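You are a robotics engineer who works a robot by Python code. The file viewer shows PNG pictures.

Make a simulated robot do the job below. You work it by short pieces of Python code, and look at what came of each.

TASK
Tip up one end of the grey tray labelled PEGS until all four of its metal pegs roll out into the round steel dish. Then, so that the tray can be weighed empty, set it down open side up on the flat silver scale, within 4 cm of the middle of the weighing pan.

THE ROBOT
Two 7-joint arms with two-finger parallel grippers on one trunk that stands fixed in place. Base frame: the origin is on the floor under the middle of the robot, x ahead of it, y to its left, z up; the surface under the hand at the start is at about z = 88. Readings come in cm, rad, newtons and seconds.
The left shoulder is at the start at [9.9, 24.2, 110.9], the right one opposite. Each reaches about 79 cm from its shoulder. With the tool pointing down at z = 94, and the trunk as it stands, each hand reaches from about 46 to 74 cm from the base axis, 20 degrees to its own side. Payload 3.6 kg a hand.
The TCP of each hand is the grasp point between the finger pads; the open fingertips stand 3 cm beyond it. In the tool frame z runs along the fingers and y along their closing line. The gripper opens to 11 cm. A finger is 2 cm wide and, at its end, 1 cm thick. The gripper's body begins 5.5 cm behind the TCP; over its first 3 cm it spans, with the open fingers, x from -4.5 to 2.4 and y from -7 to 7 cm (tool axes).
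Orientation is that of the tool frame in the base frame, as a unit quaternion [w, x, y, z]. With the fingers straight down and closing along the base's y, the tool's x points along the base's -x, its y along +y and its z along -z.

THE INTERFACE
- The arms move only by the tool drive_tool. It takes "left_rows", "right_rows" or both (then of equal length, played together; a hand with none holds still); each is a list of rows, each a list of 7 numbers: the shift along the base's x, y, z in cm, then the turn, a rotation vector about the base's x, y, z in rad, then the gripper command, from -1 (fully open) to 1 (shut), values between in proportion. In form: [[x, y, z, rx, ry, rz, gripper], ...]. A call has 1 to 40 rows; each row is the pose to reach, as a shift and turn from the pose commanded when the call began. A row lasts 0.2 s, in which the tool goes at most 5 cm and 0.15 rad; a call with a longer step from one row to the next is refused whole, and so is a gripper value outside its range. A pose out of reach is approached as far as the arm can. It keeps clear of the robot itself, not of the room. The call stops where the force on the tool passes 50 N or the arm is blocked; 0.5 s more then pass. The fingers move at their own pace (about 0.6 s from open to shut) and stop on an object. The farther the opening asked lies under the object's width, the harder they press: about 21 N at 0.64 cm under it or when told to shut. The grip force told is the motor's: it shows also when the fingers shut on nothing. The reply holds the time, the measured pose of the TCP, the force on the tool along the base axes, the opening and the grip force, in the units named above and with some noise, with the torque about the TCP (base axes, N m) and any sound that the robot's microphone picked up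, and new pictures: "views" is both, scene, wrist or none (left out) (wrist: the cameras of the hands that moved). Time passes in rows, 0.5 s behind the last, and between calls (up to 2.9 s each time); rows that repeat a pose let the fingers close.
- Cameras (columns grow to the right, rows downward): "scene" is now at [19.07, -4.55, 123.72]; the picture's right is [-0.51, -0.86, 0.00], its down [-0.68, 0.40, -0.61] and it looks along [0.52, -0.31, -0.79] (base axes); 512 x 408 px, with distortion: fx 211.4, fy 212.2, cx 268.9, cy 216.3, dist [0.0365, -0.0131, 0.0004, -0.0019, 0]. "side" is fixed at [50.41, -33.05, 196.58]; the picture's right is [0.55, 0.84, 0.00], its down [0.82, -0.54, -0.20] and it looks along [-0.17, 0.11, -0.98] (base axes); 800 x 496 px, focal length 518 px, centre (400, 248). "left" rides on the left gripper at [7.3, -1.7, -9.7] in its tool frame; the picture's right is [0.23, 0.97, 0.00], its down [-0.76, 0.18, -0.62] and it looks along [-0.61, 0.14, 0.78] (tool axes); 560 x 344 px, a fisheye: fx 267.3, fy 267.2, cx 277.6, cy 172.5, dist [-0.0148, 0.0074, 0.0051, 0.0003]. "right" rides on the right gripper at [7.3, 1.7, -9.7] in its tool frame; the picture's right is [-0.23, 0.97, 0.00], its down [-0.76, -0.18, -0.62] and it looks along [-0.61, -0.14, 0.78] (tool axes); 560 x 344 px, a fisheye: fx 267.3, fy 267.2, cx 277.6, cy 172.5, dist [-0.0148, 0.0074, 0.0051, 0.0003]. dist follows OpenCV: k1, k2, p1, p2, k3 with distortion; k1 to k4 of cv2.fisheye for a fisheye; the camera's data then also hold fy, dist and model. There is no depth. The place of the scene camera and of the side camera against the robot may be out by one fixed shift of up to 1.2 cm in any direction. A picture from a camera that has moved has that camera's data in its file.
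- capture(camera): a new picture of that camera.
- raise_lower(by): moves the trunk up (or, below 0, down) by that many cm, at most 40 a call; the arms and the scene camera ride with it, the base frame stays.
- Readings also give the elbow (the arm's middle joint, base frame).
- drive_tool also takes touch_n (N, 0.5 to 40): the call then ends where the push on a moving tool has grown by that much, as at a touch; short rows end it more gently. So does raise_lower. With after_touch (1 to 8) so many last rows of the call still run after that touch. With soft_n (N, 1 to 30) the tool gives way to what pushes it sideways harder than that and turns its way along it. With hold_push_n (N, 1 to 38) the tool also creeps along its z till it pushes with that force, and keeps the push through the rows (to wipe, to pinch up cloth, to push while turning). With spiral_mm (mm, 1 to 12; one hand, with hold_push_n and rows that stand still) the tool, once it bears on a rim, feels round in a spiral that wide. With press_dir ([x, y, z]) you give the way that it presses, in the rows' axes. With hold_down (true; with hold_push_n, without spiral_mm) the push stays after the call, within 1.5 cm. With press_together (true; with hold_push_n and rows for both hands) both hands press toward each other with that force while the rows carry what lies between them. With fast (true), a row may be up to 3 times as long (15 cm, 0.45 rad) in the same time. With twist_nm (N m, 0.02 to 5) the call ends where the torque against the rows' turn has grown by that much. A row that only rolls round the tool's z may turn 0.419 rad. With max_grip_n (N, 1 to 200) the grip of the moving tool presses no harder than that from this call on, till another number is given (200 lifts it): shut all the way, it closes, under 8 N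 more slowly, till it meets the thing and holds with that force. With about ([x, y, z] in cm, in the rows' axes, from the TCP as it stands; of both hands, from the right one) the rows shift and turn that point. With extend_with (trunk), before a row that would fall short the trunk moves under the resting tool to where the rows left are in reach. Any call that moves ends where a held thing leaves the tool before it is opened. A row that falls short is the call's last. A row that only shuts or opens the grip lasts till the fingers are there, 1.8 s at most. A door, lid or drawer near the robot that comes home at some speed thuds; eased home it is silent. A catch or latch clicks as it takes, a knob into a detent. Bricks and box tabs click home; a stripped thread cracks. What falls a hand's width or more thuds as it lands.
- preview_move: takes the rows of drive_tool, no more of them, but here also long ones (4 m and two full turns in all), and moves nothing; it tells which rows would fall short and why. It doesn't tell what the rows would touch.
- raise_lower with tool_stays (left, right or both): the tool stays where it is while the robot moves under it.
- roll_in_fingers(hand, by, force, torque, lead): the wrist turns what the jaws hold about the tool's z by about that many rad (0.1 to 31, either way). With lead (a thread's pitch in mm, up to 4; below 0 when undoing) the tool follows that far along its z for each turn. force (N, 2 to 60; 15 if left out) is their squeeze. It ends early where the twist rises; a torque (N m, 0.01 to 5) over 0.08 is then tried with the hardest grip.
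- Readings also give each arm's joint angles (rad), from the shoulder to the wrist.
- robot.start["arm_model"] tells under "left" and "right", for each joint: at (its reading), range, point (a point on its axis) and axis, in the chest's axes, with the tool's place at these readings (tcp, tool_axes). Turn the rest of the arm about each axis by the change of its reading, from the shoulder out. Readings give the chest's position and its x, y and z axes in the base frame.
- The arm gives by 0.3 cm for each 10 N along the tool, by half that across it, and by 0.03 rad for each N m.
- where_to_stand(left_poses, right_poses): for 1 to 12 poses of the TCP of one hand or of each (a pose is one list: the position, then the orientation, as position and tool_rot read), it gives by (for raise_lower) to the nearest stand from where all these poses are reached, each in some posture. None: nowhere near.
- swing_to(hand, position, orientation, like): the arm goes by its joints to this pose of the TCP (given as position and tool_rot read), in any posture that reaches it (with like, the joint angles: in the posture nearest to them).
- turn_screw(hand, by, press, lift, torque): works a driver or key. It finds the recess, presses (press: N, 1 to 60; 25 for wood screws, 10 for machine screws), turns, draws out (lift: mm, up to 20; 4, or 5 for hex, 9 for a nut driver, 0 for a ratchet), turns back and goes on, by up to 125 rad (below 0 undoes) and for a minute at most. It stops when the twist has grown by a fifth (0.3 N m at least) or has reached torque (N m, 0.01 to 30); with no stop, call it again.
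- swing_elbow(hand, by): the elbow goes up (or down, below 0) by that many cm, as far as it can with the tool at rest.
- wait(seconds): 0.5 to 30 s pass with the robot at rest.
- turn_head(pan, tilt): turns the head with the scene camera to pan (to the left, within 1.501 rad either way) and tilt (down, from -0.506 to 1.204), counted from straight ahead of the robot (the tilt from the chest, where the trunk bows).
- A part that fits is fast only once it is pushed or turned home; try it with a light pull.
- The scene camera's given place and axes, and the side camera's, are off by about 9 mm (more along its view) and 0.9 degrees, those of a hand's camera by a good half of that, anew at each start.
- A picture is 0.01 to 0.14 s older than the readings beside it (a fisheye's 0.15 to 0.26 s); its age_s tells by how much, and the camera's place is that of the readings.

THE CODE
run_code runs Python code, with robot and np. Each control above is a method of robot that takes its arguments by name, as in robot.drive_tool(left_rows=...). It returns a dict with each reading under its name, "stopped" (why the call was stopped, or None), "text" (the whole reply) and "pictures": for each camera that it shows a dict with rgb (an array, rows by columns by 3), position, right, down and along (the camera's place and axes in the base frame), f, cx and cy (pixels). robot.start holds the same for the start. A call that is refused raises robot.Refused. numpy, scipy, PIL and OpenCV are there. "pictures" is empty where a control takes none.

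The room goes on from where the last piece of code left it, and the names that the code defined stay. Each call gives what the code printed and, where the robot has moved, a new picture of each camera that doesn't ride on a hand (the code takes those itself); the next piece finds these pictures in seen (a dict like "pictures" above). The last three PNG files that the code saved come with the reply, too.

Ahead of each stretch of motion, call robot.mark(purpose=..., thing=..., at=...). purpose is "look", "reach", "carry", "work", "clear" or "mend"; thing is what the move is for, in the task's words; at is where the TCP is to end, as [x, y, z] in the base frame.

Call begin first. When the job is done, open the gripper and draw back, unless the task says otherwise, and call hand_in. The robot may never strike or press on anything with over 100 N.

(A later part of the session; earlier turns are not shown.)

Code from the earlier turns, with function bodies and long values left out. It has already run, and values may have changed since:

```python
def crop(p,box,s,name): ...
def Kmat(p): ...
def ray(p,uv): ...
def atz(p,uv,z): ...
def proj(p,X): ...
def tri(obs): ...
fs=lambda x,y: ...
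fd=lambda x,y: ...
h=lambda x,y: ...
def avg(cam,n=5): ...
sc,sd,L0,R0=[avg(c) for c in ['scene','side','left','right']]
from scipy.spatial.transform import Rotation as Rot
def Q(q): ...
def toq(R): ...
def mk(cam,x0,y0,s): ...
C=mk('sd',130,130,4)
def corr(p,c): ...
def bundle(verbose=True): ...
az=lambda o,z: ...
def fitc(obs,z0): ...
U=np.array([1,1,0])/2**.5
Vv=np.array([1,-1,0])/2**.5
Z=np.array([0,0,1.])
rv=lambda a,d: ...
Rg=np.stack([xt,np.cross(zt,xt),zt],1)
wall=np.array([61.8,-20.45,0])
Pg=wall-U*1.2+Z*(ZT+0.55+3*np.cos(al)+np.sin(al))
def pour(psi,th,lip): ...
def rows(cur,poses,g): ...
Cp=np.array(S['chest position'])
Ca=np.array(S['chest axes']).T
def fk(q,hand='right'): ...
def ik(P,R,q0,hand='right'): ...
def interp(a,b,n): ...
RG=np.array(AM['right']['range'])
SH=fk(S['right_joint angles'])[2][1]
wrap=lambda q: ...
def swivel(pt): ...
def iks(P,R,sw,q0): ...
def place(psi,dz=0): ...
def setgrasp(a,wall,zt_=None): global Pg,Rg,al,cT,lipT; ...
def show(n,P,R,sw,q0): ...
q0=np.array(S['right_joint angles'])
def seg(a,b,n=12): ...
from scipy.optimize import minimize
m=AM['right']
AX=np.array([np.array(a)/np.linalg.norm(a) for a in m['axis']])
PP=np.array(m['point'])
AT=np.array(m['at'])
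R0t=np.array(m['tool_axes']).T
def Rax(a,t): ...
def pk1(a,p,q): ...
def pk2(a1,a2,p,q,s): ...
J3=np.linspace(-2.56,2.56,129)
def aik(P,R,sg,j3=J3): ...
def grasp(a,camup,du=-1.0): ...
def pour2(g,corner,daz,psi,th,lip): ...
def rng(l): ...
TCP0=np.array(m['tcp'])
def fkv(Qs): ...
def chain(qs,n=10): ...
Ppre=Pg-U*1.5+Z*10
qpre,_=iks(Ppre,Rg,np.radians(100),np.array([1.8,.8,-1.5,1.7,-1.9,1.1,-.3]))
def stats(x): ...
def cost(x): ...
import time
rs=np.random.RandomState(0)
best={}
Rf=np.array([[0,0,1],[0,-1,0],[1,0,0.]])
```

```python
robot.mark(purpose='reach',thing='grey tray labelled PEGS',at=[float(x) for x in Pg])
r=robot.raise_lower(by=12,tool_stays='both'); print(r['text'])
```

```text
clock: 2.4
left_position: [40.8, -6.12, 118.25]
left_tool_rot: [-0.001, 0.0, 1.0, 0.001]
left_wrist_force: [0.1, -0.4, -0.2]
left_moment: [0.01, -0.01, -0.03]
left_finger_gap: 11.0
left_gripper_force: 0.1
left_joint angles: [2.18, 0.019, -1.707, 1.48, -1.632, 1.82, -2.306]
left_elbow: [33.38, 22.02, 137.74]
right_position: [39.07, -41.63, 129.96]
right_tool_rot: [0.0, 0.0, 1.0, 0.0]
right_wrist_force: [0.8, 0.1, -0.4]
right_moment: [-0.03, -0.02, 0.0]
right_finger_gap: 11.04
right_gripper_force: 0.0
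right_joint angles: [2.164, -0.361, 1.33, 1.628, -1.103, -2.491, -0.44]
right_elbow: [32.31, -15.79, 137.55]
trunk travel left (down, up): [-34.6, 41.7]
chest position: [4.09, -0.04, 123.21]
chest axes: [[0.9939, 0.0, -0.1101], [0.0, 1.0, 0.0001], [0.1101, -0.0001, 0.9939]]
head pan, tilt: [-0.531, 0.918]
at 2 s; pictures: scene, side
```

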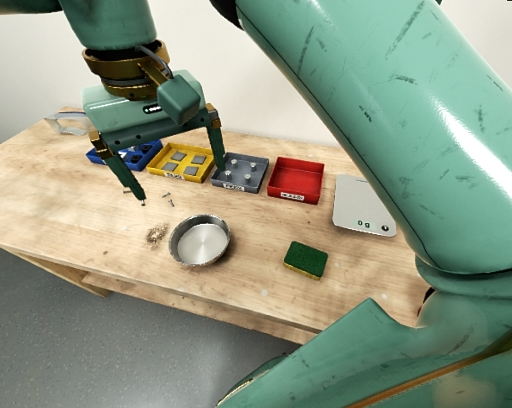

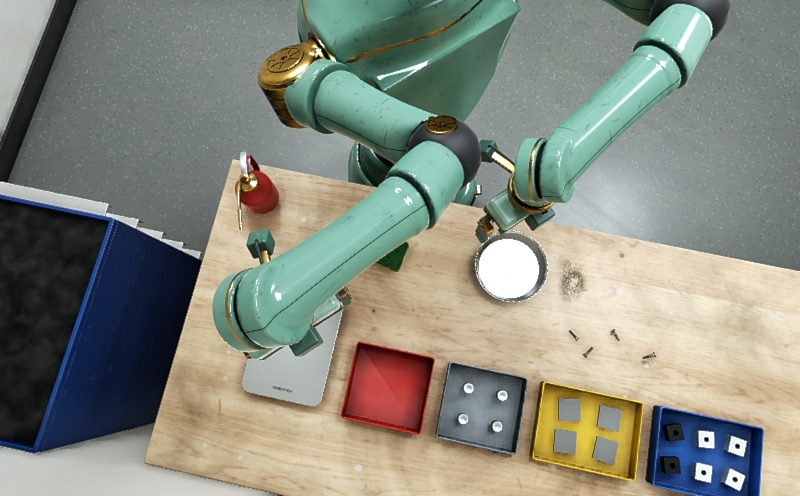

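```python
def upd(r):
    global Cp,Ca,SH,q0,cur,curL,last
    last=r; Cp=np.array(r['chest position']); Ca=np.array(r['chest axes']).T; q0=np.array(r['right_joint angles']); SH=fk(q0)[2][1]
    cur=(np.array(r['right_position']),Q(r['right_tool_rot'])); curL=(np.array(r['left_position']),Q(r['left_tool_rot']))
upd(r); sc1=seen['scene']
setgrasp(38,wall); Ppre=Pg-U*1.5+Z*9
for sw in (60,80,100):
    qpre=show('pre',Ppre,Rg,sw,[1.6,.8,-1.3,1.5,-1.9,1.1,-.3])
    show('grasp',Pg,Rg,sw,qpre)
    for psi in (-45,-65): show('p15 %d'%psi,*pour(psi,15,[48,-5.5,95.5]),sw,[1.7,0,-1.5,1.7,-2.5,1.8,1.3])
    for psi in (-65,-80):
        show('p70 %d'%psi,*pour(psi,70,[47,-4.4,93]),sw,[1.7,0.5,-1.5,1.9,-1.5,1.0,1.3])
        show('p135 %d'%psi,*pour(psi,135,[47,-4.4,94]),sw,[1.3,0.6,-1.5,1.2,-.3,1.5,.3])
    for psi in (0,-90): show('sc %d'%psi,*place(psi),sw,[.6,1.4,-1.,2.,-2,1.3,-1 if psi==0 else 1])
qpre,_=iks(Ppre,Rg,np.radians(80),np.array([1.6,.8,-1.3,1.5,-1.9,1.1,-.3]))
def stats(x,n=3):
    qs=[q0,*x.reshape(-1,7),qpre]; Qs=chain(qs,n); P,R,pt=fkv(Qs); N=len(P)-1
    dl=np.linalg.norm(np.diff(P,axis=0),axis=1)
    dr=np.sqrt(np.maximum(3-np.einsum('nij,nij->n',R[1:],R[:-1]),1e-9))
    pen=(np.maximum(0,104-pt[3][:,2])**2).sum()+(np.maximum(0,106-pt[5][:,2])**2).sum()+(np.maximum(0,P@Vv-75)**2).sum()+(np.maximum(0,100-P[:,2])**2).sum()+(np.maximum(0,P[:,1]+20)**2).sum()+(np.maximum(0,pt[5][:,1]+22)**2).sum()
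    return dl.sum(),dr.sum(),np.sqrt(N*(dl**2).sum()),np.sqrt(N*(dr**2).sum()),np.sqrt(N*(np.diff(Qs,axis=0)**2).sum()),pen
def cost(x,n=3):
    s=stats(x,n); return s[2]+6*s[3]+3*s[4]+s[5]
seeds=[[[1.4,0,-.1,1.6,-.1,-2.6,-.4],[1.2,1,-1.1,1.9,-.9,-1.2,0]],[[1.4,0,.3,1.6,1.2,-2.7,-.3],[1.5,1,-1.3,1.7,1,-.2,-1.3]],[[1.9,-.3,1.6,1.2,-1.2,-1,-.3],[1.4,0.2,0,1.2,-2,.5,-.3]]]
sol=[]
for sd_ in seeds:
    x0=chain([q0,*np.array(sd_,float),qpre],3)[1:-1].ravel()
    o=minimize(cost,x0,bounds=np.tile(RG+[.05,-.05],(8,1)),method='L-BFGS-B',options=dict(maxiter=250,maxfun=20000)); sol.append(o)
    print(o.fun,np.array(stats(o.x))); Qs=np.vstack([q0,o.x.reshape(-1,7),qpre]); P,R,pt=fkv(Qs); np.set_printoptions(linewidth=200); print(np.c_[Qs,P,R[:,:,2],pt[3]].round(1))
```

```text
pre sw 60 [ 1.01  0.74 -0.8   1.56 -2.31  1.38 -0.62] err 0.0 margin 0.55 el [ 27. -44. 109.] wr [ 52. -30. 115.]
grasp sw 60 [ 0.92  0.64 -0.85  1.38 -2.29  1.17 -0.66] err 0.0 margin 0.57 el [ 26. -41. 106.] wr [ 53. -29. 106.]
p15 -45 sw 60 [ 1.18  0.02 -1.34  1.92  2.94  2.28  0.85] err 0.0 margin -0.08 el [ 34. -22. 109.] wr [ 31.   6. 117.]
p15 -65 sw 60 [ 1.23 -0.13 -1.32  1.59  2.86  2.33  0.99] err 0.0 margin 0.00 el [ 34. -17. 110.] wr [ 36.  11. 117.]
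p70 -65 sw 60 [ 1.22  0.45 -1.02  1.81 -2.15  1.37  1.41] err 0.0 margin 0.71 el [ 33. -36. 111.] wr [ 46. -12. 122.]
p135 -65 sw 60 [ 0.93  0.55 -0.87  1.05 -0.79  1.51  0.38] err 0.0 margin 0.95 el [ 28. -39. 105.] wr [ 55. -32. 100.]
p70 -80 sw 60 [ 1.2   0.46 -1.03  1.88 -2.39  1.37  1.74] err 0.0 margin 0.47 el [ 33. -36. 111.] wr [ 44. -11. 122.]
p135 -80 sw 60 [ 0.66  0.72 -0.7   1.47 -0.62  1.04  0.5 ] err 0.0 margin 1.05 el [ 21. -43. 103.] wr [ 48. -33. 100.]
sc 0 sw 60 [-0.5   0.74  0.76  1.94 -2.14  1.68 -1.53] err 0.0 margin 0.57 el [ -5. -47. 104.] wr [ 23. -56. 108.]
sc -90 sw 60 [-0.03  0.9  -0.01  2.15  2.83  1.89  0.58] err 0.0 margin 0.03 el [  6. -49. 103.] wr [ 33. -38. 108.]
pre sw 80 [ 1.3   0.86 -1.27  1.56 -2.01  1.08 -0.45] err 0.0 margin 0.85 el [ 27. -46. 116.] wr [ 52. -30. 115.]
grasp sw 80 [ 1.16  0.74 -1.28  1.38 -2.01  0.9  -0.5 ] err 0.0 margin 0.86 el [ 28. -43. 111.] wr [ 53. -29. 106.]
p15 -45 sw 80 [ 1.45  0.05 -1.57  1.92 -2.94  1.97  1.25] err 0.0 margin -0.08 el [ 36. -23. 116.] wr [ 31.   6. 117.]
p15 -65 sw 80 [ 1.47 -0.1  -1.55  1.59 -2.98  2.06  1.36] err 0.0 margin -0.12 el [ 36. -18. 117.] wr [ 36.  11. 117.]
p70 -65 sw 80 [ 1.5   0.55 -1.39  1.81 -1.84  1.02  1.56] err 0.0 margin 0.71 el [ 34. -38. 118.] wr [ 46. -12. 122.]
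p135 -65 sw 80 [ 1.11  0.63 -1.27  1.05 -0.42  1.47  0.21] err 0.0 margin 1.02 el [ 29. -40. 109.] wr [ 55. -32. 100.]
p70 -80 sw 80 [ 1.49  0.56 -1.39  1.88 -2.16  1.04  1.98] err 0.0 margin 0.63 el [ 34. -38. 118.] wr [ 44. -11. 122.]
p135 -80 sw 80 [ 0.91  0.85 -1.15  1.47 -0.16  1.    0.19] err 0.0 margin 1.05 el [ 23. -46. 108.] wr [ 48. -33. 100.]
sc 0 sw 80 [-0.79  0.95  0.77  1.94 -1.81  1.3  -1.39] err 0.0 margin 0.36 el [ -6. -51. 111.] wr [ 23. -56. 108.]
sc -90 sw 80 [ 0.06  1.19 -0.27  2.15  3.03  1.73  0.95] err 0.0 margin -0.16 el [  8. -53. 111.] wr [ 33. -38. 108.]
pre sw 100 [ 1.67  0.87 -1.8   1.56 -1.69  0.78 -0.35] err 0.0 margin 0.76 el [ 28. -46. 122.] wr [ 52. -30. 115.]
grasp sw 100 [ 1.45  0.76 -1.76  1.38 -1.69  0.63 -0.39] err 0.0 margin 0.81 el [ 30. -44. 117.] wr [ 53. -29. 106.]
p15 -45 sw 100 [ 1.72  0.02 -1.8   1.92 -2.62  1.64  1.58] err 0.0 margin 0.24 el [ 37. -22. 124.] wr [ 31.   6. 117.]
p15 -65 sw 100 [ 1.71 -0.12 -1.78  1.59 -2.59  1.76  1.65] err 0.0 margin 0.27 el [ 37. -18. 123.] wr [ 36.  11. 117.]
p70 -65 sw 100 [ 1.81  0.55 -1.78  1.81 -1.5   0.69  1.6 ] err 0.0 margin 0.71 el [ 34. -38. 126.] wr [ 46. -12. 122.]
p135 -65 sw 100 [ 1.31  0.64 -1.7   1.05 -0.08  1.52  0.  ] err 0.0 margin 0.86 el [ 31. -41. 113.] wr [ 55. -32. 100.]
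p70 -80 sw 100 [ 1.81  0.55 -1.78  1.88 -1.95  0.7   2.18] err 0.0 margin 0.63 el [ 34. -38. 126.] wr [ 44. -11. 122.]
p135 -80 sw 100 [ 1.26  0.89 -1.68  1.47  0.25  1.1  -0.13] err 0.0 margin 0.88 el [ 26. -47. 114.] wr [ 48. -33. 100.]
sc 0 sw 100 [-1.2   1.13  0.91  1.94 -1.46  0.95 -1.36] err 0.0 margin -0.05 el [ -4. -53. 118.] wr [ 23. -56. 108.]
sc -90 sw 100 [ 0.86  1.43 -1.24  2.15 -3.09  1.55  1.32] err 0.0 margin -0.23 el [ 12. -55. 118.] wr [ 33. -38. 108.]
99.18471290454532 [46.77  4.54 48.35  4.56  7.8   0.09]
[[  2.2  -0.4   1.3   1.6  -1.1  -2.5  -0.4  39.  -41.6 129.9  -0.    0.   -1.   32.4 -15.8 137.7]
 [  1.6  -0.4   0.7   1.7  -0.5  -2.8  -0.4  42.6 -40.6 127.8   0.   -0.4  -0.9  36.  -15.2 123.8]
 [  1.2  -0.2   0.2   1.9  -0.1  -2.8  -0.4  46.2 -39.  125.5   0.2  -0.7  -0.7  34.8 -18.9 111.9]
 [  1.    0.1  -0.2   2.    0.3  -2.7  -0.3  49.7 -37.5 123.3   0.4  -0.8  -0.4  31.1 -28.2 104.7]
 [  0.8   0.6  -0.5   2.2   0.3  -2.2  -0.3  52.6 -35.5 120.2   0.7  -0.7  -0.1  24.8 -40.6 104.1]
 [  0.7   1.   -0.8   2.2  -0.1  -1.5  -0.4  54.4 -33.1 116.    0.9  -0.3   0.2  18.7 -48.5 107.8]
 [  0.7   1.2  -0.9   2.1  -0.5  -0.8  -0.4  55.9 -30.6 112.    1.    0.1   0.2  15.7 -51.9 112.2]
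 [  0.9   1.2  -1.1   1.9  -1.   -0.2  -0.4  57.3 -27.9 108.    0.9   0.5  -0.   16.7 -52.3 114.3]
 [  1.1   1.1  -1.2   1.7  -1.5   0.4  -0.4  58.8 -25.1 104.    0.7   0.6  -0.4  20.9 -50.6 115.2]
 [  1.3   0.9  -1.3   1.6  -2.    1.1  -0.4  60.  -22.2 100.1   0.4   0.4  -0.8  27.3 -46.  115.6]]
99.18471452988453 [46.77  4.54 48.35  4.56  7.8   0.09]
[[  2.2  -0.4   1.3   1.6  -1.1  -2.5  -0.4  39.  -41.6 129.9  -0.    0.   -1.   32.4 -15.8 137.7]
 [  1.6  -0.4   0.7   1.7  -0.5  -2.8  -0.4  42.6 -40.6 127.8   0.   -0.4  -0.9  36.  -15.2 123.8]
 [  1.2  -0.2   0.2   1.9  -0.1  -2.8  -0.4  46.2 -39.  125.5   0.2  -0.7  -0.7  34.8 -18.9 111.9]
 [  1.    0.1  -0.2   2.    0.3  -2.7  -0.3  49.7 -37.5 123.3   0.4  -0.8  -0.4  31.1 -28.2 104.7]
 [  0.8   0.6  -0.5   2.2   0.3  -2.2  -0.3  52.6 -35.5 120.2   0.7  -0.7  -0.1  24.8 -40.6 104.1]
 [  0.7   1.   -0.8   2.2  -0.1  -1.5  -0.4  54.4 -33.1 116.    0.9  -0.3   0.2  18.7 -48.5 107.8]
 [  0.7   1.2  -0.9   2.1  -0.5  -0.8  -0.4  55.9 -30.6 112.    1.    0.1   0.2  15.7 -51.9 112.2]
 [  0.9   1.2  -1.1   1.9  -1.   -0.2  -0.4  57.3 -27.9 108.    0.9   0.5  -0.   16.7 -52.3 114.3]
 [  1.1   1.1  -1.2   1.7  -1.5   0.4  -0.4  58.8 -25.1 104.    0.7   0.6  -0.4  20.9 -50.6 115.2]
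 [  1.3   0.9  -1.3   1.6  -2.    1.1  -0.4  60.  -22.2 100.1   0.4   0.4  -0.8  27.3 -46.  115.6]]
99.18573238261631 [46.76  4.54 48.34  4.56  7.8   0.09]
[[  2.2  -0.4   1.3   1.6  -1.1  -2.5  -0.4  39.  -41.6 129.9  -0.    0.   -1.   32.4 -15.8 137.7]
 [  1.6  -0.4   0.7   1.7  -0.5  -2.8  -0.4  42.6 -40.6 127.8   0.   -0.4  -0.9  36.  -15.2 123.8]
 [  1.2  -0.2   0.2   1.9  -0.1  -2.8  -0.4  46.2 -39.  125.5   0.2  -0.7  -0.7  34.8 -18.9 111.9]
 [  1.    0.1  -0.2   2.    0.3  -2.7  -0.3  49.7 -37.5 123.3   0.4  -0.8  -0.4  31.1 -28.2 104.7]
 [  0.8   0.6  -0.5   2.2   0.3  -2.2  -0.3  52.6 -35.5 120.2   0.7  -0.7  -0.1  24.8 -40.6 104.1]
 [  0.7   1.   -0.8   2.2  -0.1  -1.6  -0.4  54.4 -33.1 116.    0.9  -0.3   0.2  18.7 -48.5 107.8]
 [  0.7   1.2  -0.9   2.1  -0.5  -0.8  -0.4  55.9 -30.6 112.    1.    0.1   0.2  15.7 -51.9 112.1]
 [  0.9   1.2  -1.1   1.9  -1.   -0.2  -0.4  57.3 -27.9 108.    0.9   0.5  -0.   16.7 -52.3 114.3]
 [  1.1   1.1  -1.2   1.7  -1.5   0.4  -0.4  58.8 -25.1 104.    0.7   0.6  -0.4  20.9 -50.6 115.2]
 [  1.3   0.9  -1.3   1.6  -2.    1.1  -0.4  60.  -22.2 100.1   0.4   0.4  -0.8  27.3 -46.  115.6]]
at 2 s; pictures: none, as the robot has not moved
```

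```python
Qs=np.vstack([q0,sol[0].x.reshape(-1,7),qpre]); P,R,pt=fkv(chain(list(Qs),2))
reach=list(zip(P[1:],R[1:]))
def pv(path,g=0,**k):
    try: return robot.preview_move(right_rows=rows(cur,path,g),**k)['text']
    except robot.Refused as e: return 'REFUSED '+str(e)
print(len(reach),pv(reach+[(Pg,Rg)]))
# which posture results: test poses that only one posture reaches
print('end of pour',pv(reach+[(Pg,Rg),(Pg+Z*8,Rg),pour(-40,90,[55,-10,96]),pour(-65,120,[47,-4.4,94]),pour(-65,140,[47,-4.4,95])]))
for d in (-150,-90,90,150): print('roll',d,pv(reach+[(Ppre,Rg@rv(Z,d/2)),(Ppre,Rg@rv(Z,d))]))
```

```text
18 right hand would fall short: row 4, 5, 6, 7, 8, 9, 10, 11, 12, 13, 14, 16, 18, 19 (row 4: joint 2, 3, 5 at its end (1 is at the shoulder); short by 2.4 cm and 0.209 rad; another posture of the arm reaches the last pose; with extend_with the robot looks for a place from which the rows are in reach)
end of pour right hand would fall short: row 4, 5, 6, 7, 8, 9, 10, 11, 12, 13, 14, 16, 18, 19, 20, 22, 23 (row 4: joint 2, 3, 5 at its end (1 is at the shoulder); short by 2.4 cm and 0.209 rad; another posture of the arm reaches the last pose; with extend_with the robot looks for a place from which the rows are in reach)
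roll -150 right hand would fall short: row 4, 5, 6, 7, 8, 9, 10, 11, 12, 13, 14, 16, 18 (row 4: joint 2, 3, 5 at its end (1 is at the shoulder); short by 2.4 cm and 0.209 rad; another posture of the arm reaches the last pose; with extend_with the robot looks for a place from which the rows are in reach)
roll -90 right hand would fall short: row 4, 5, 6, 7, 8, 9, 10, 11, 12, 13, 14, 16, 18 (row 4: joint 2, 3, 5 at its end (1 is at the shoulder); short by 2.4 cm and 0.209 rad; another posture of the arm reaches the last pose; with extend_with the robot looks for a place from which the rows are in reach)
roll 90 right hand would fall short: row 4, 5, 6, 7, 8, 9, 10, 11, 12, 13, 14, 16, 18, 19, 20 (row 4: joint 2, 3, 5 at its end (1 is at the shoulder); short by 2.4 cm and 0.209 rad; another posture of the arm reaches the last pose; with extend_with the robot looks for a place from which the rows are in reach)
roll 150 right hand would fall short: row 4, 5, 6, 7, 8, 9, 10, 11, 12, 13, 14, 16, 18, 19, 20 (row 4: joint 2, 3, 5 at its end (1 is at the shoulder); short by 2.4 cm and 0.209 rad; another posture of the arm reaches the last pose; with extend_with the robot looks for a place from which the rows are in reach)
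at 2 s; pictures: scene, side
```

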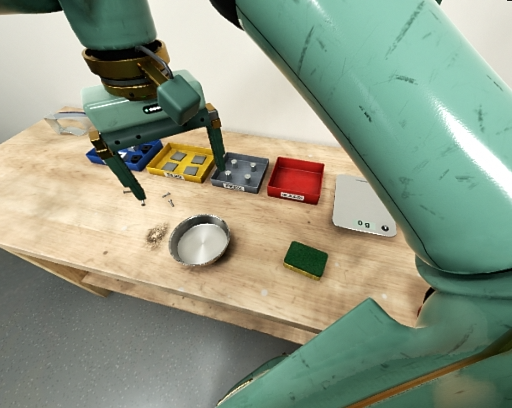

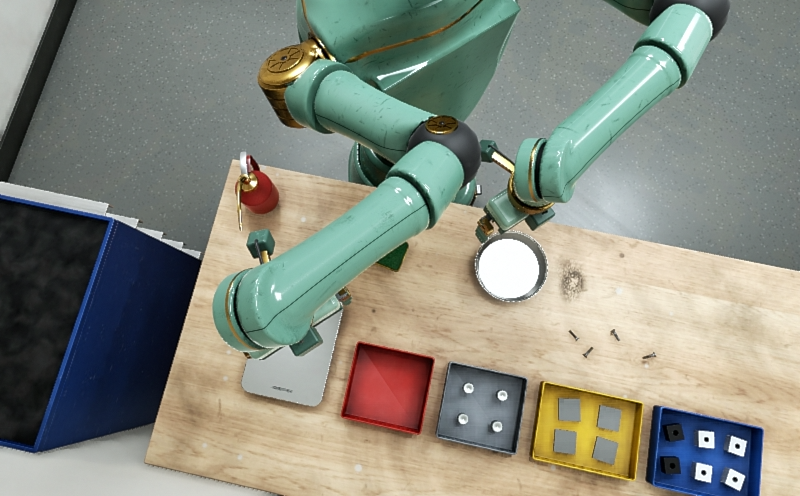

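```python
def stats2(x,n=8):
    qs=[q0,*x.reshape(-1,7)]; Qs=chain(qs,n); P,R,pt=fkv(Qs)
    dl=np.linalg.norm(np.diff(P,axis=0),axis=1).sum()+np.linalg.norm(P[-1]-Ppre)
    dr=np.sqrt(np.maximum(3-np.einsum('nij,nij->n',R[1:],R[:-1]),1e-9)).sum()+np.sqrt(max(3-(R[-1]*Rg).sum(),1e-6))
    jt=sum(np.linalg.norm(b-a) for a,b in zip(qs[:-1],qs[1:]))+np.linalg.norm(qs[-1]-qpre)
    pen=(np.maximum(0,102-pt[3][:,2])**2).sum()+(np.maximum(0,106-pt[5][:,2])**2).sum()+(np.maximum(0,P@Vv-76)**2).sum()+(np.maximum(0,104-P[:,2])**2).sum()+(np.maximum(0,P[:,1]+20)**2).sum()+(np.maximum(0,pt[5][:,1]+22)**2).sum()
    pen+=300*max(0,.85-qs[-1][5])**2+300*max(0,qs[-1][2]+1.1)**2+100*max(0,abs(qs[-1][4]+1.8)-.5)**2
    return dl,dr,jt,pen
def cost2(x):
    s=stats2(x); return s[0]+3*s[1]+1.0*s[2]+s[3]
best={}
for k in (2,3):
    t0=time.time(); out=[]
    while time.time()-t0<20:
        x0=np.array([q0+(qpre-q0)*(i+1)/k+rs.randn(7)*np.array([.4,.3,.8,.4,1,.8,.8])*(i<k-1) for i in range(k)]).ravel()
        o=minimize(cost2,x0,bounds=np.tile(RG+[.1,-.1],(k,1)),method='L-BFGS-B',options=dict(maxiter=150)); out.append((o.fun,o.x))
    out.sort(key=lambda t:t[0]); best[k]=out
    for f,x in out[:3]: print(k,round(f,1),np.array(stats2(x)),x)
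    P,R,pt=fkv(chain([q0,*out[0][1].reshape(-1,7)],5)); print(np.c_[P,R[:,:,2],pt[3],pt[5]].round(1))
print('direct',seg(q0,qpre)[2:])
```

```text
2 107.5 [83.85  5.56  6.31  0.66] [ 0.84  0.08 -0.21  1.17 -1.38 -1.91 -0.38  1.13  0.9  -1.07  1.39 -1.27  0.83 -1.01]
2 107.5 [83.85  5.56  6.31  0.66] [ 0.84  0.08 -0.21  1.17 -1.38 -1.91 -0.38  1.13  0.9  -1.07  1.39 -1.27  0.83 -1.01]
2 107.5 [83.85  5.56  6.31  0.66] [ 0.84  0.08 -0.21  1.17 -1.38 -1.91 -0.38  1.13  0.9  -1.07  1.39 -1.27  0.83 -1.01]
[[ 39.  -41.6 129.9  -0.    0.   -1.   32.4 -15.8 137.7  39.  -41.7 148.9]
 [ 39.1 -46.8 130.4  -0.2  -0.3  -0.9  35.7 -18.2 131.2  42.5 -40.7 148. ]
 [ 40.6 -49.2 131.7  -0.4  -0.6  -0.7  37.1 -20.3 123.8  47.8 -37.3 144.7]
 [ 44.8 -48.1 131.8  -0.5  -0.8  -0.3  36.5 -22.3 116.1  53.8 -32.3 137.1]
 [ 50.8 -44.  128.1  -0.4  -0.9   0.2  33.8 -24.2 108.5  57.8 -26.7 124.4]
 [ 56.2 -37.5 118.5  -0.   -0.8   0.6  28.9 -26.1 101.7  56.9 -21.9 107.7]
 [ 64.6 -36.7 122.4   0.4  -0.7   0.6  29.6 -30.7 103.4  57.  -24.4 110.2]
 [ 70.9 -31.8 123.3   0.8  -0.3   0.6  29.6 -35.2 105.5  56.6 -27.  111.7]
 [ 73.1 -26.1 119.2   0.9   0.2   0.4  28.8 -39.5 107.9  55.8 -30.1 112.4]
 [ 70.1 -23.  111.5   0.8   0.6  -0.1  27.3 -43.5 110.5  54.5 -33.9 112.5]
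 [ 62.  -24.1 103.7   0.5   0.7  -0.4  25.  -47.1 113.1  52.5 -38.3 112. ]]
3 82.1 [57.05  4.74 10.63  0.15] [ 1.03  0.    0.5   2.16  1.12 -2.76 -0.34 -0.08  1.52  0.07  1.94  1.35  0.22 -1.41  1.14  1.03 -1.1   1.57 -1.39  0.84 -0.52]
3 83.6 [60.03  5.15  7.91  0.16] [ 1.02 -0.12 -0.01  2.17  0.08 -2.76 -0.41  0.42  1.15 -0.77  2.21 -0.67 -1.21 -0.34  1.13  0.96 -1.09  1.5  -1.28  0.84 -0.82]
3 83.6 [60.04  5.15  7.92  0.16] [ 1.02 -0.12 -0.01  2.17  0.08 -2.76 -0.42  0.42  1.15 -0.77  2.21 -0.67 -1.21 -0.34  1.13  0.96 -1.09  1.5  -1.28  0.84 -0.82]
[[ 39.  -41.6 129.9  -0.    0.   -1.   32.4 -15.8 137.7  39.  -41.7 148.9]
 [ 42.3 -44.3 125.9   0.2  -0.   -1.   35.4 -17.9 131.9  38.1 -43.8 144.5]
 [ 45.  -47.  124.    0.4  -0.1  -0.9  36.9 -19.9 125.5  36.9 -44.3 141. ]
 [ 47.2 -48.  123.7   0.6  -0.2  -0.8  37.  -21.9 118.8  35.9 -43.3 138.2]
 [ 49.4 -45.9 123.6   0.7  -0.3  -0.6  35.4 -23.8 112.2  35.4 -41.  135.5]
 [ 51.  -40.1 122.    0.8  -0.1  -0.5  32.3 -25.6 106.1  35.2 -37.7 132.2]
 [ 53.1 -41.6 121.6   0.9  -0.   -0.4  26.9 -34.7 102.2  35.7 -40.9 129.1]
 [ 54.2 -41.9 121.3   1.    0.1  -0.3  19.9 -42.8 102.   35.9 -43.4 126.1]
 [ 54.5 -41.4 120.8   1.    0.2  -0.1  13.4 -49.3 105.8  36.1 -45.3 123.3]
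 [ 54.3 -40.9 120.3   1.    0.3  -0.    9.2 -53.6 112.8  36.2 -46.8 120.7]
 [ 54.  -40.9 120.    0.9   0.4   0.1   8.6 -55.4 121.2  36.4 -47.9 118.2]
 [ 54.  -40.6 119.6   0.9   0.4   0.2   9.2 -55.  118.1  37.4 -48.8 115.9]
 [ 54.3 -37.  117.5   0.8   0.6   0.2  11.1 -54.2 115.5  39.4 -48.1 113.7]
 [ 54.9 -31.7 113.6   0.7   0.7   0.1  14.3 -53.  113.8  42.3 -45.9 112.4]
 [ 56.  -27.  108.6   0.5   0.8  -0.2  18.2 -51.4 113.4  45.8 -42.6 112.4]
 [ 58.3 -25.2 103.9   0.5   0.7  -0.5  22.4 -49.6 114.6  49.2 -38.7 113.8]]
direct (np.float64(43.172226447369056), np.float64(162.32164047070944))
at 2 s; pictures: none, as the robot has not moved
```

```python
CAN=np.array([az(C(443,400),z) for z in (102,106,110)]+[az(C(432,280),z) for z in (104,108)]+[[4,-40.5,102],[-1,-38,101]])
def segd(a,b,X):
    d=(b-a)[:,None]; t=np.clip(((X[None]-a[:,None])*d).sum(-1)/(d*d).sum(-1),0,1); return np.linalg.norm(X[None]-a[:,None]-t[...,None]*d,axis=-1).min(1)
def canclear(Qs):
    P,R,pt=fkv(Qs); return np.minimum(segd(pt[1],pt[3],CAN),segd(pt[3],pt[5],CAN))
def cost3(x):
    qs=[q0,*x.reshape(-1,7)]
    return cost2(x)+(np.maximum(0,11-canclear(chain(qs,8)))**2).sum()+300*max(0,x[2]+.3)**2
x0=np.array([1.02,-.12,-.3,2.1,.08,-2.7,-.41,.8,1.15,-.9,2.1,-.67,-1.21,-.34,1.13,.96,-1.09,1.5,-1.28,.84,-.82])
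o=minimize(cost3,x0,bounds=np.tile(RG+[.15,-.15],(3,1)),method='L-BFGS-B',options=dict(maxiter=200)); legs=o.x.reshape(-1,7)
print(legs,np.array(stats2(o.x)))
Qs=chain([q0,*legs],5); P,R,pt=fkv(Qs); print(np.c_[P,R[:,:,2],pt[3],pt[5],canclear(Qs)].round(1))
def smooth(a,b,n):
    d=Rot.from_matrix(b[1]@a[1].T).as_rotvec(); s=np.arange(1,n+1)/n; s=(1-np.cos(np.pi*s))/2
    return [(a[0]+(b[0]-a[0])*t,Rot.from_rotvec(d*t).as_matrix()@a[1]) for t in s]
Lp=(np.array([40,31,118.5]),rv(Z,35)@curL[1])
Lrows=rows(curL,smooth(curL,Lp,13),-1)
print(robot.preview_move(left_rows=Lrows)['text'])
```

```text
[[ 1.03  0.14 -0.27  1.36 -0.31 -2.71 -0.14]
 [ 0.79  0.5  -0.74  1.54 -0.82 -1.63 -0.53]
 [ 1.23  0.72 -1.09  1.13 -1.28  0.85 -1.02]] [75.68  5.3   7.39  0.11]
[[ 39.  -41.6 129.9  -0.    0.   -1.   32.4 -15.8 137.7  39.  -41.7 148.9  24.5]
 [ 39.2 -45.8 131.   -0.1  -0.2  -1.   35.4 -18.6 132.3  40.2 -41.4 149.4  24.5]
 [ 40.6 -47.6 132.1  -0.2  -0.5  -0.9  37.  -21.1 126.2  43.6 -38.4 148.4  24.5]
 [ 43.8 -46.9 131.8  -0.3  -0.7  -0.7  37.1 -23.4 119.6  48.7 -33.3 144.2  23.8]
 [ 48.2 -44.2 128.3  -0.3  -0.9  -0.4  35.6 -25.7 112.8  53.9 -27.4 135.3  22.1]
 [ 52.  -40.4 120.4  -0.2  -1.   -0.1  32.4 -27.9 106.5  56.4 -22.  121.6  19.7]
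 [ 53.7 -40.8 120.   -0.1  -1.    0.1  31.3 -29.9 105.4  55.6 -21.9 118.9  18.3]
 [ 55.6 -40.5 119.7   0.1  -1.    0.2  30.  -31.8 104.4  54.6 -21.9 116.   16.8]
 [ 57.6 -39.4 119.1   0.2  -0.9   0.3  28.6 -33.8 103.5  53.4 -22.  112.8  15.2]
 [ 59.5 -37.3 117.9   0.4  -0.8   0.5  27.1 -35.7 102.9  51.8 -22.1 109.4  13.5]
 [ 61.  -34.3 115.8   0.6  -0.6   0.5  25.5 -37.6 102.4  49.9 -22.5 105.8  11.9]
 [ 67.4 -30.3 115.7   0.8  -0.3   0.5  26.7 -38.7 104.5  51.8 -24.4 106.5  11.2]
 [ 71.4 -25.9 114.    0.9   0.    0.3  27.7 -39.8 106.6  53.6 -26.8 107.4  10.9]
 [ 72.6 -22.6 110.8   0.9   0.4   0.1  28.4 -40.8 108.8  55.1 -29.6 108.6  10.7]
 [ 71.3 -21.5 107.1   0.8   0.6  -0.2  28.9 -41.9 111.   56.4 -32.9 110.2  10.8]
 [ 67.7 -22.7 104.    0.5   0.7  -0.4  29.1 -42.9 113.2  57.3 -36.5 112.1  11.2]]
every row is in reach
at 2 s; pictures: scene, side
```

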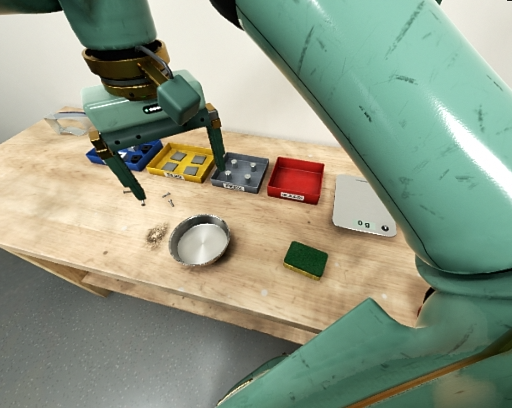

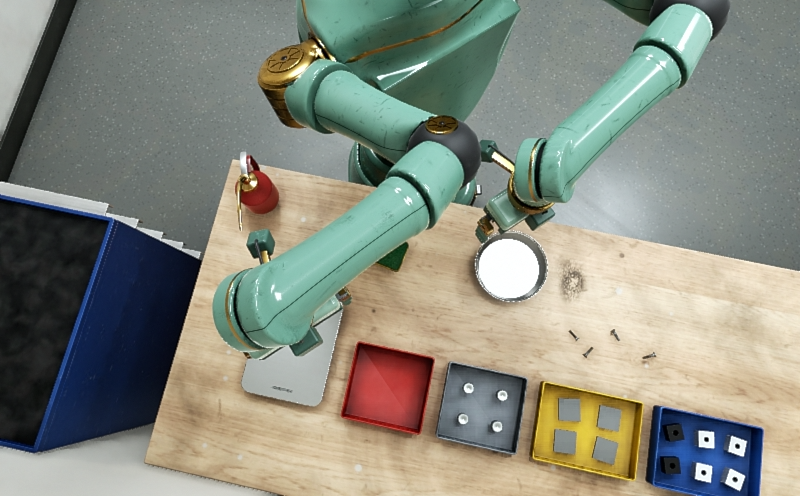

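```python
robot.mark(purpose='clear',thing='round steel dish (left hand out of the way of the pour)',at=[float(x) for x in Lp[0]])
r=robot.drive_tool(left_rows=Lrows); print(r['text']); upd(r)
def cost3(x):
    qs=[q0,*x.reshape(-1,7)]
    return cost2(x)+.5*(np.maximum(0,10-canclear(chain(qs,8)))**2).sum()+300*max(0,x[2]+.3)**2
best={}
for k in (2,3):
    t0=time.time(); out=[]
    while time.time()-t0<(12 if k==2 else 35):
        x0=np.array([q0+(qpre-q0)*(i+1)/k+rs.randn(7)*np.array([.4,.4,.8,.4,1.2,.8,.8])*(i<k-1) for i in range(k)]).ravel()
        if k==3 and not out: x0=np.r_[1.2,.1,-.35,1.9,.6,-2.7,-.3,1.8,1.1,-1.6,1.9,-.3,-.8,-.5,qpre]
        o=minimize(cost3,x0,bounds=np.tile(RG+[.15,-.15],(k,1)),method='L-BFGS-B',options=dict(maxiter=120)); out.append((o.fun,o.x))
    out.sort(key=lambda t:t[0]); best[k]=out
    for f,x in out[:3]: print(k,round(f,1),np.array(stats2(x)),x)
    Qs=chain([q0,*out[0][1].reshape(-1,7)],5); P,R,pt=fkv(Qs); print(np.c_[P,R[:,:,2],pt[3],pt[5],canclear(Qs)].round(1))
```

```text
clock: 5.4
left_position: [39.8, 30.96, 118.44]
left_tool_rot: [0.002, -0.301, 0.953, -0.001]
left_wrist_force: [-0.2, 0.8, 0.2]
left_moment: [0.0, 0.0, -0.05]
left_finger_gap: 11.0
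left_gripper_force: 0.1
left_joint angles: [2.428, 1.098, -1.99, 2.004, -1.866, 2.056, -2.368]
left_elbow: [18.98, 50.73, 133.43]
right_position: [38.99, -41.61, 130.04]
right_tool_rot: [0.0, 0.0, 1.0, 0.0]
right_wrist_force: [-0.2, -1.0, 0.3]
right_moment: [0.0, -0.01, 0.03]
right_finger_gap: 11.04
right_gripper_force: 0.1
right_joint angles: [2.166, -0.361, 1.33, 1.628, -1.103, -2.491, -0.438]
right_elbow: [32.62, -15.89, 137.79]
left joints allow a turn about the tool's z of: [0.524, -5.76]
trunk travel left (down, up): [-34.6, 41.7]
chest position: [3.93, -0.0, 123.32]
chest axes: [[0.994, 0.0, -0.1096], [0.0, 1.0, -0.0002], [0.1096, 0.0002, 0.994]]
head pan, tilt: [-0.531, 0.918]
2 108.6 [85.3   5.48  6.39  0.29] [ 0.83  0.13 -0.29  1.14 -1.29 -1.92 -0.38  1.19  0.8  -1.08  1.22 -1.28  0.84 -1.04]
2 108.6 [85.3   5.48  6.39  0.29] [ 0.83  0.13 -0.29  1.14 -1.29 -1.92 -0.38  1.19  0.8  -1.08  1.22 -1.28  0.84 -1.04]
2 108.6 [85.3   5.48  6.39  0.3 ] [ 0.83  0.13 -0.29  1.14 -1.29 -1.92 -0.38  1.19  0.8  -1.08  1.22 -1.28  0.84 -1.05]
[[ 38.8 -41.6 130.1  -0.    0.   -1.   32.2 -15.8 137.8  38.8 -41.6 149.1  24.7]
 [ 39.  -47.1 131.   -0.2  -0.3  -0.9  35.5 -18.4 131.4  42.2 -40.7 148.6  24.7]
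 [ 40.9 -49.4 132.5  -0.4  -0.6  -0.7  37.  -20.8 124.   47.7 -37.1 145.4  24.5]
 [ 45.6 -48.1 132.5  -0.4  -0.9  -0.3  36.4 -23.  116.1  54.  -31.8 137.4  23.5]
 [ 52.1 -43.8 128.   -0.3  -0.9   0.2  33.5 -25.1 108.5  58.1 -26.2 123.8  21.5]
 [ 57.3 -37.4 116.9   0.   -0.8   0.6  28.5 -27.2 101.8  56.7 -21.9 106.   19.1]
 [ 66.1 -36.2 119.8   0.5  -0.6   0.6  29.5 -31.  103.7  57.2 -24.  108.2  17.2]
 [ 72.6 -31.5 120.1   0.8  -0.3   0.5  29.8 -34.7 105.9  57.3 -26.6 109.9  14.9]
 [ 75.  -26.2 116.5   0.9   0.2   0.3  29.6 -38.3 108.3  57.1 -29.8 111.   12.7]
 [ 72.5 -23.4 110.1   0.8   0.5  -0.1  28.7 -41.7 110.8  56.5 -33.5 111.7  10.8]
 [ 65.5 -24.2 103.9   0.5   0.7  -0.4  27.2 -44.9 113.2  55.3 -37.9 112.1   9.3]]
3 97.7 [73.59  5.33  7.37  0.09] [ 1.02  0.15 -0.27  1.37 -0.34 -2.71 -0.13  0.77  0.54 -0.77  1.6  -0.79 -1.7  -0.5   1.2   0.77 -1.1   1.21 -1.28  0.85 -1.02]
3 97.7 [73.64  5.33  7.36  0.09] [ 1.02  0.15 -0.27  1.37 -0.34 -2.71 -0.19  0.76  0.54 -0.75  1.62 -0.78 -1.69 -0.58  1.2   0.77 -1.09  1.21 -1.28  0.85 -1.01]
3 97.7 [73.61  5.34  7.34  0.12] [ 1.01  0.15 -0.27  1.38 -0.34 -2.71 -0.23  0.76  0.54 -0.75  1.62 -0.81 -1.62 -0.65  1.2   0.77 -1.09  1.2  -1.28  0.85 -1.02]
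[[ 38.8 -41.6 130.1  -0.    0.   -1.   32.2 -15.8 137.8  38.8 -41.6 149.1  24.7]
 [ 38.9 -45.8 131.1  -0.1  -0.2  -1.   35.2 -18.5 132.4  40.  -41.4 149.5  24.7]
 [ 40.1 -47.6 132.2  -0.2  -0.5  -0.9  36.9 -21.1 126.2  43.3 -38.4 148.5  24.6]
 [ 43.2 -46.9 131.9  -0.3  -0.7  -0.6  37.  -23.4 119.5  48.4 -33.4 144.2  23.9]
 [ 47.6 -44.2 128.5  -0.3  -0.9  -0.4  35.4 -25.7 112.7  53.5 -27.5 135.2  22.1]
 [ 51.4 -40.4 120.6  -0.2  -1.   -0.   32.  -27.9 106.3  56.  -21.9 121.5  19.6]
 [ 52.8 -40.8 120.4  -0.1  -1.    0.1  30.8 -30.1 105.2  55.  -21.9 118.9  18. ]
 [ 54.5 -40.4 120.2   0.   -1.    0.2  29.5 -32.3 104.2  53.9 -21.9 116.   16.3]
 [ 56.2 -39.3 119.6   0.2  -0.9   0.4  28.  -34.4 103.5  52.4 -22.  112.8  14.6]
 [ 57.9 -37.2 118.4   0.4  -0.8   0.5  26.3 -36.5 102.9  50.6 -22.1 109.4  12.7]
 [ 59.1 -34.3 116.2   0.6  -0.6   0.5  24.6 -38.6 102.6  48.4 -22.5 105.8  10.9]
 [ 65.7 -30.4 116.1   0.8  -0.3   0.5  25.8 -39.7 104.6  50.3 -24.5 106.5  10.1]
 [ 69.8 -25.9 114.4   0.9   0.1   0.4  26.7 -40.8 106.7  52.1 -27.  107.5   9.7]
 [ 71.1 -22.6 111.2   0.9   0.4   0.1  27.4 -42.  108.9  53.7 -29.9 108.7   9.5]
 [ 69.6 -21.4 107.2   0.8   0.6  -0.2  27.8 -43.  111.1  55.  -33.1 110.3   9.7]
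 [ 65.8 -22.7 103.9   0.5   0.7  -0.4  27.9 -44.1 113.3  55.9 -36.7 112.2  10.1]]
at 5 s; pictures: scene, side
```

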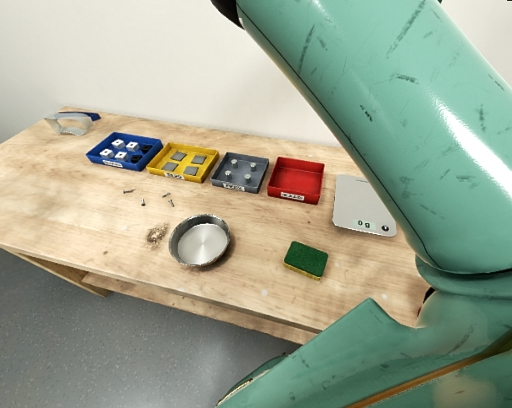

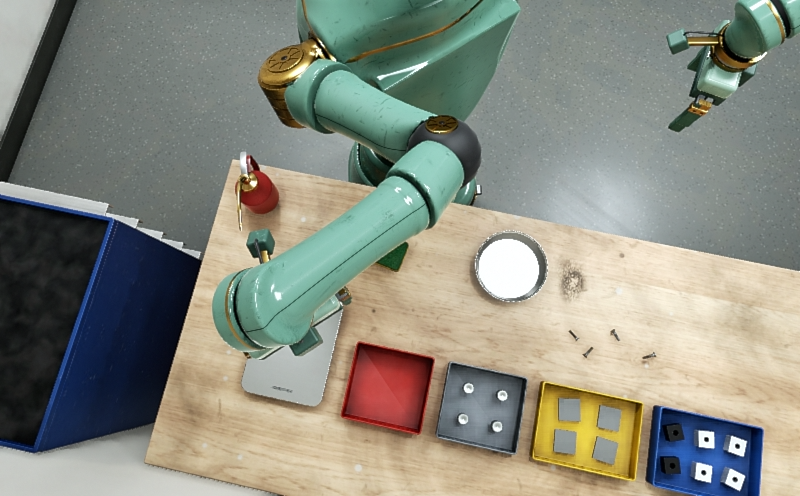

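```python
sc1=avg('scene',4); sd1=avg('side',4)
legs=best[3][0][1].reshape(-1,7)
LP,LR,_=fkv(legs)
robot.mark(purpose='reach',thing='grey tray labelled PEGS',at=[float(x) for x in Pg])
for q,P,R in zip(legs,LP,LR):
    try: r=robot.swing_to(hand='right',position=[float(x) for x in P],orientation=[float(x) for x in toq(R)],like=[float(x) for x in q])
    except robot.Refused as e: print('refused',e); break
    qq=np.array(r['right_joint angles']); print(r['clock'],r['stopped'],qq,q,r['right_position'],r['right_elbow'])
    if r['stopped'] or np.abs(qq-q).max()>.25: break
upd(r); print(r['text'])
```

```text
refused it found no way there; nothing moved
clock: 5.4
left_position: [39.8, 30.96, 118.44]
left_tool_rot: [0.002, -0.301, 0.953, -0.001]
left_wrist_force: [-0.2, 0.8, 0.2]
left_moment: [0.0, 0.0, -0.05]
left_finger_gap: 11.0
left_gripper_force: 0.1
left_joint angles: [2.428, 1.098, -1.99, 2.004, -1.866, 2.056, -2.368]
left_elbow: [18.98, 50.73, 133.43]
right_position: [38.99, -41.61, 130.04]
right_tool_rot: [0.0, 0.0, 1.0, 0.0]
right_wrist_force: [-0.2, -1.0, 0.3]
right_moment: [0.0, -0.01, 0.03]
right_finger_gap: 11.04
right_gripper_force: 0.1
right_joint angles: [2.166, -0.361, 1.33, 1.628, -1.103, -2.491, -0.438]
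right_elbow: [32.62, -15.89, 137.79]
left joints allow a turn about the tool's z of: [0.524, -5.76]
trunk travel left (down, up): [-34.6, 41.7]
chest position: [3.93, -0.0, 123.32]
chest axes: [[0.994, 0.0, -0.1096], [0.0, 1.0, -0.0002], [0.1096, 0.0002, 0.994]]
head pan, tilt: [-0.531, 0.918]
at 5 s; pictures: scene, side
```

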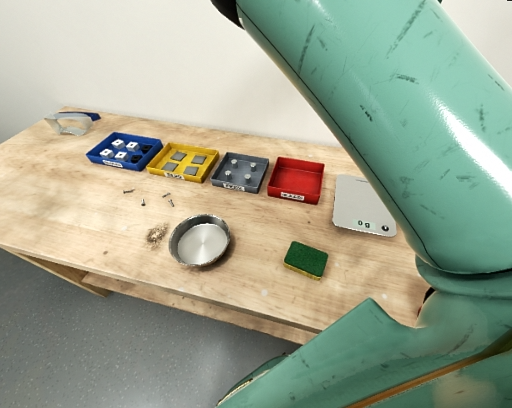

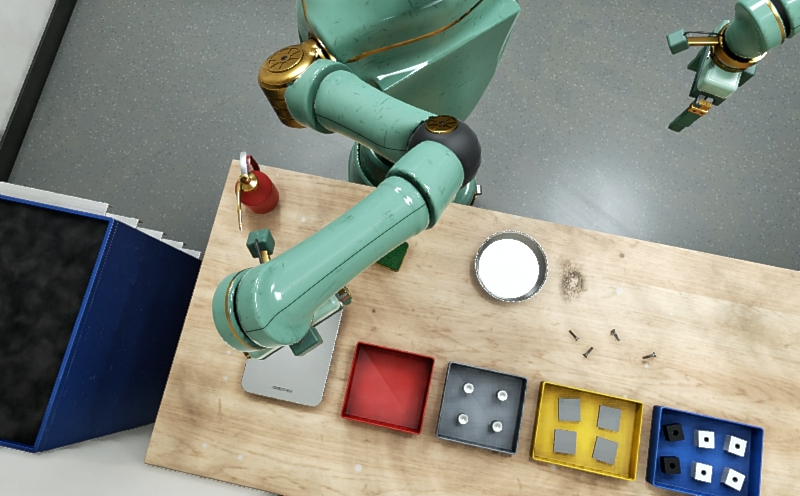

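```python
def swing(q):
    global r
    P,R,_=fk(np.array(q))
    try: r=robot.swing_to(hand='right',position=[float(x) for x in P],orientation=[float(x) for x in toq(R)],like=[float(x) for x in q])
    except robot.Refused as e: print('refused',e); return False
    upd(r); print(r['clock'],r['stopped'],q0,np.array(q),r['right_position'],r['right_elbow'])
    return not r['stopped'] and np.abs(q0-q).max()<.25
for q in best[2][0][1].reshape(-1,7):
    if not swing(q): break
print(r['text'])
```

```text
refused it found no way there; nothing moved
clock: 5.4
left_position: [39.8, 30.96, 118.44]
left_tool_rot: [0.002, -0.301, 0.953, -0.001]
left_wrist_force: [-0.2, 0.8, 0.2]
left_moment: [0.0, 0.0, -0.05]
left_finger_gap: 11.0
left_gripper_force: 0.1
left_joint angles: [2.428, 1.098, -1.99, 2.004, -1.866, 2.056, -2.368]
left_elbow: [18.98, 50.73, 133.43]
right_position: [38.99, -41.61, 130.04]
right_tool_rot: [0.0, 0.0, 1.0, 0.0]
right_wrist_force: [-0.2, -1.0, 0.3]
right_moment: [0.0, -0.01, 0.03]
right_finger_gap: 11.04
right_gripper_force: 0.1
right_joint angles: [2.166, -0.361, 1.33, 1.628, -1.103, -2.491, -0.438]
right_elbow: [32.62, -15.89, 137.79]
left joints allow a turn about the tool's z of: [0.524, -5.76]
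trunk travel left (down, up): [-34.6, 41.7]
chest position: [3.93, -0.0, 123.32]
chest axes: [[0.994, 0.0, -0.1096], [0.0, 1.0, -0.0002], [0.1096, 0.0002, 0.994]]
head pan, tilt: [-0.531, 0.918]
at 5 s; pictures: scene, side
```

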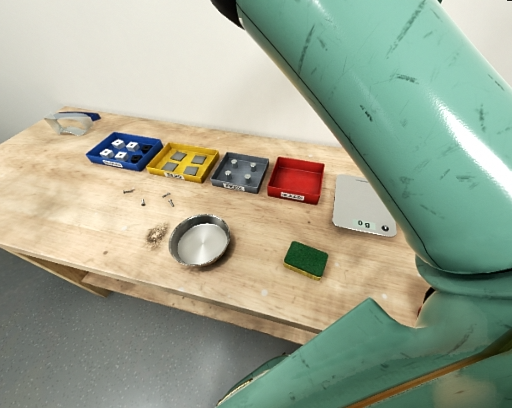

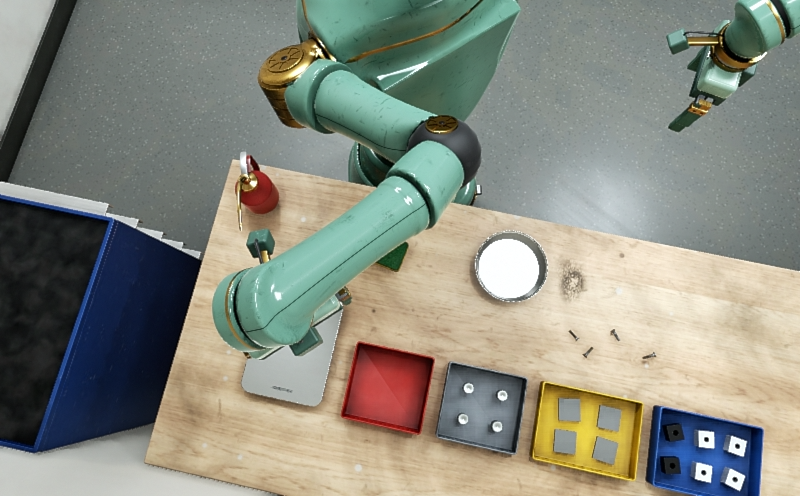

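```python
def dev(a,b,n=16):
    P,R,pt=fkv(chain([a,b],n)); d=P[-1]-P[0]; t=np.clip((P-P[0])@d/(d@d),0,1)
    return np.linalg.norm(P-P[0]-np.outer(t,d),axis=1).max(), np.linalg.norm(P-P[0]-np.outer(np.linspace(0,1,n+1),d),axis=1).max(), min(P[0,2],P[-1,2])-P[:,2].min(), pt[3][:,2].min(), pt[5][:,2].min()
for q in (legs[0],best[2][0][1][:7]):
    P,R,_=fk(q); print('target',P,pv([(P,R)]))
    for sg in (-1,1):
        qq,mg,el=aik(P,R,sg,np.linspace(-2.4,2.4,13))
        for a,b in zip(qq,mg):
            if b>0: print(sg,a,round(b,2),np.array(dev(q0,a)))
```

```text
target [ 51.38 -40.36 120.62] every row is in reach
-1 [ 0.99 -0.06  0.    1.37 -0.93 -2.26 -0.46] 0.35 [  5.94   8.17   0.   105.59 121.47]
-1 [ 1.05 -0.34  0.4   1.37 -1.54 -1.81 -0.6 ] 0.06 [  4.39   5.33   0.   107.79 121.47]
1 [ 0.99 -0.06  0.    1.37  0.58  2.26  1.05] 0.35 [ 32.02  34.     0.   105.59 121.47]
1 [ 1.05 -0.34  0.4   1.37  0.47  1.81  1.41] 0.06 [ 29.38  29.45   0.   107.79 121.47]
target [ 57.26 -37.42 116.87] every row is in reach
-1 [ 0.98  0.36 -0.8   1.14 -0.55 -2.39 -0.13] 0.47 [ 11.86  18.63   0.   105.54 105.99]
-1 [ 0.86  0.18 -0.4   1.14 -1.14 -2.01 -0.36] 0.58 [  9.66  15.36   0.   102.3  105.99]
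-1 [ 0.81 -0.05  0.    1.14 -1.69 -1.69 -0.4 ] 0.35 [  8.28  12.5    0.   101.18 105.99]
-1 [ 0.86 -0.28  0.4   1.14 -2.21 -1.47 -0.3 ] 0.12 [  6.91  10.37   0.   102.74 106.  ]
1 [ 0.98  0.36 -0.8   1.14  0.78  2.39  1.2 ] 0.47 [ 39.07  42.76   0.   105.54 105.99]
1 [ 0.86  0.18 -0.4   1.14  0.66  2.01  1.45] 0.58 [ 34.67  35.98   0.   102.3  105.99]
1 [ 0.81 -0.05  0.    1.14  0.43  1.69  1.72] 0.35 [ 30.2   30.21   0.   101.18 105.99]
1 [ 0.86 -0.28  0.4   1.14  0.09  1.47  2.  ] 0.12 [ 25.56  26.14   0.   102.74 105.99]
at 5 s; pictures: scene, side
```

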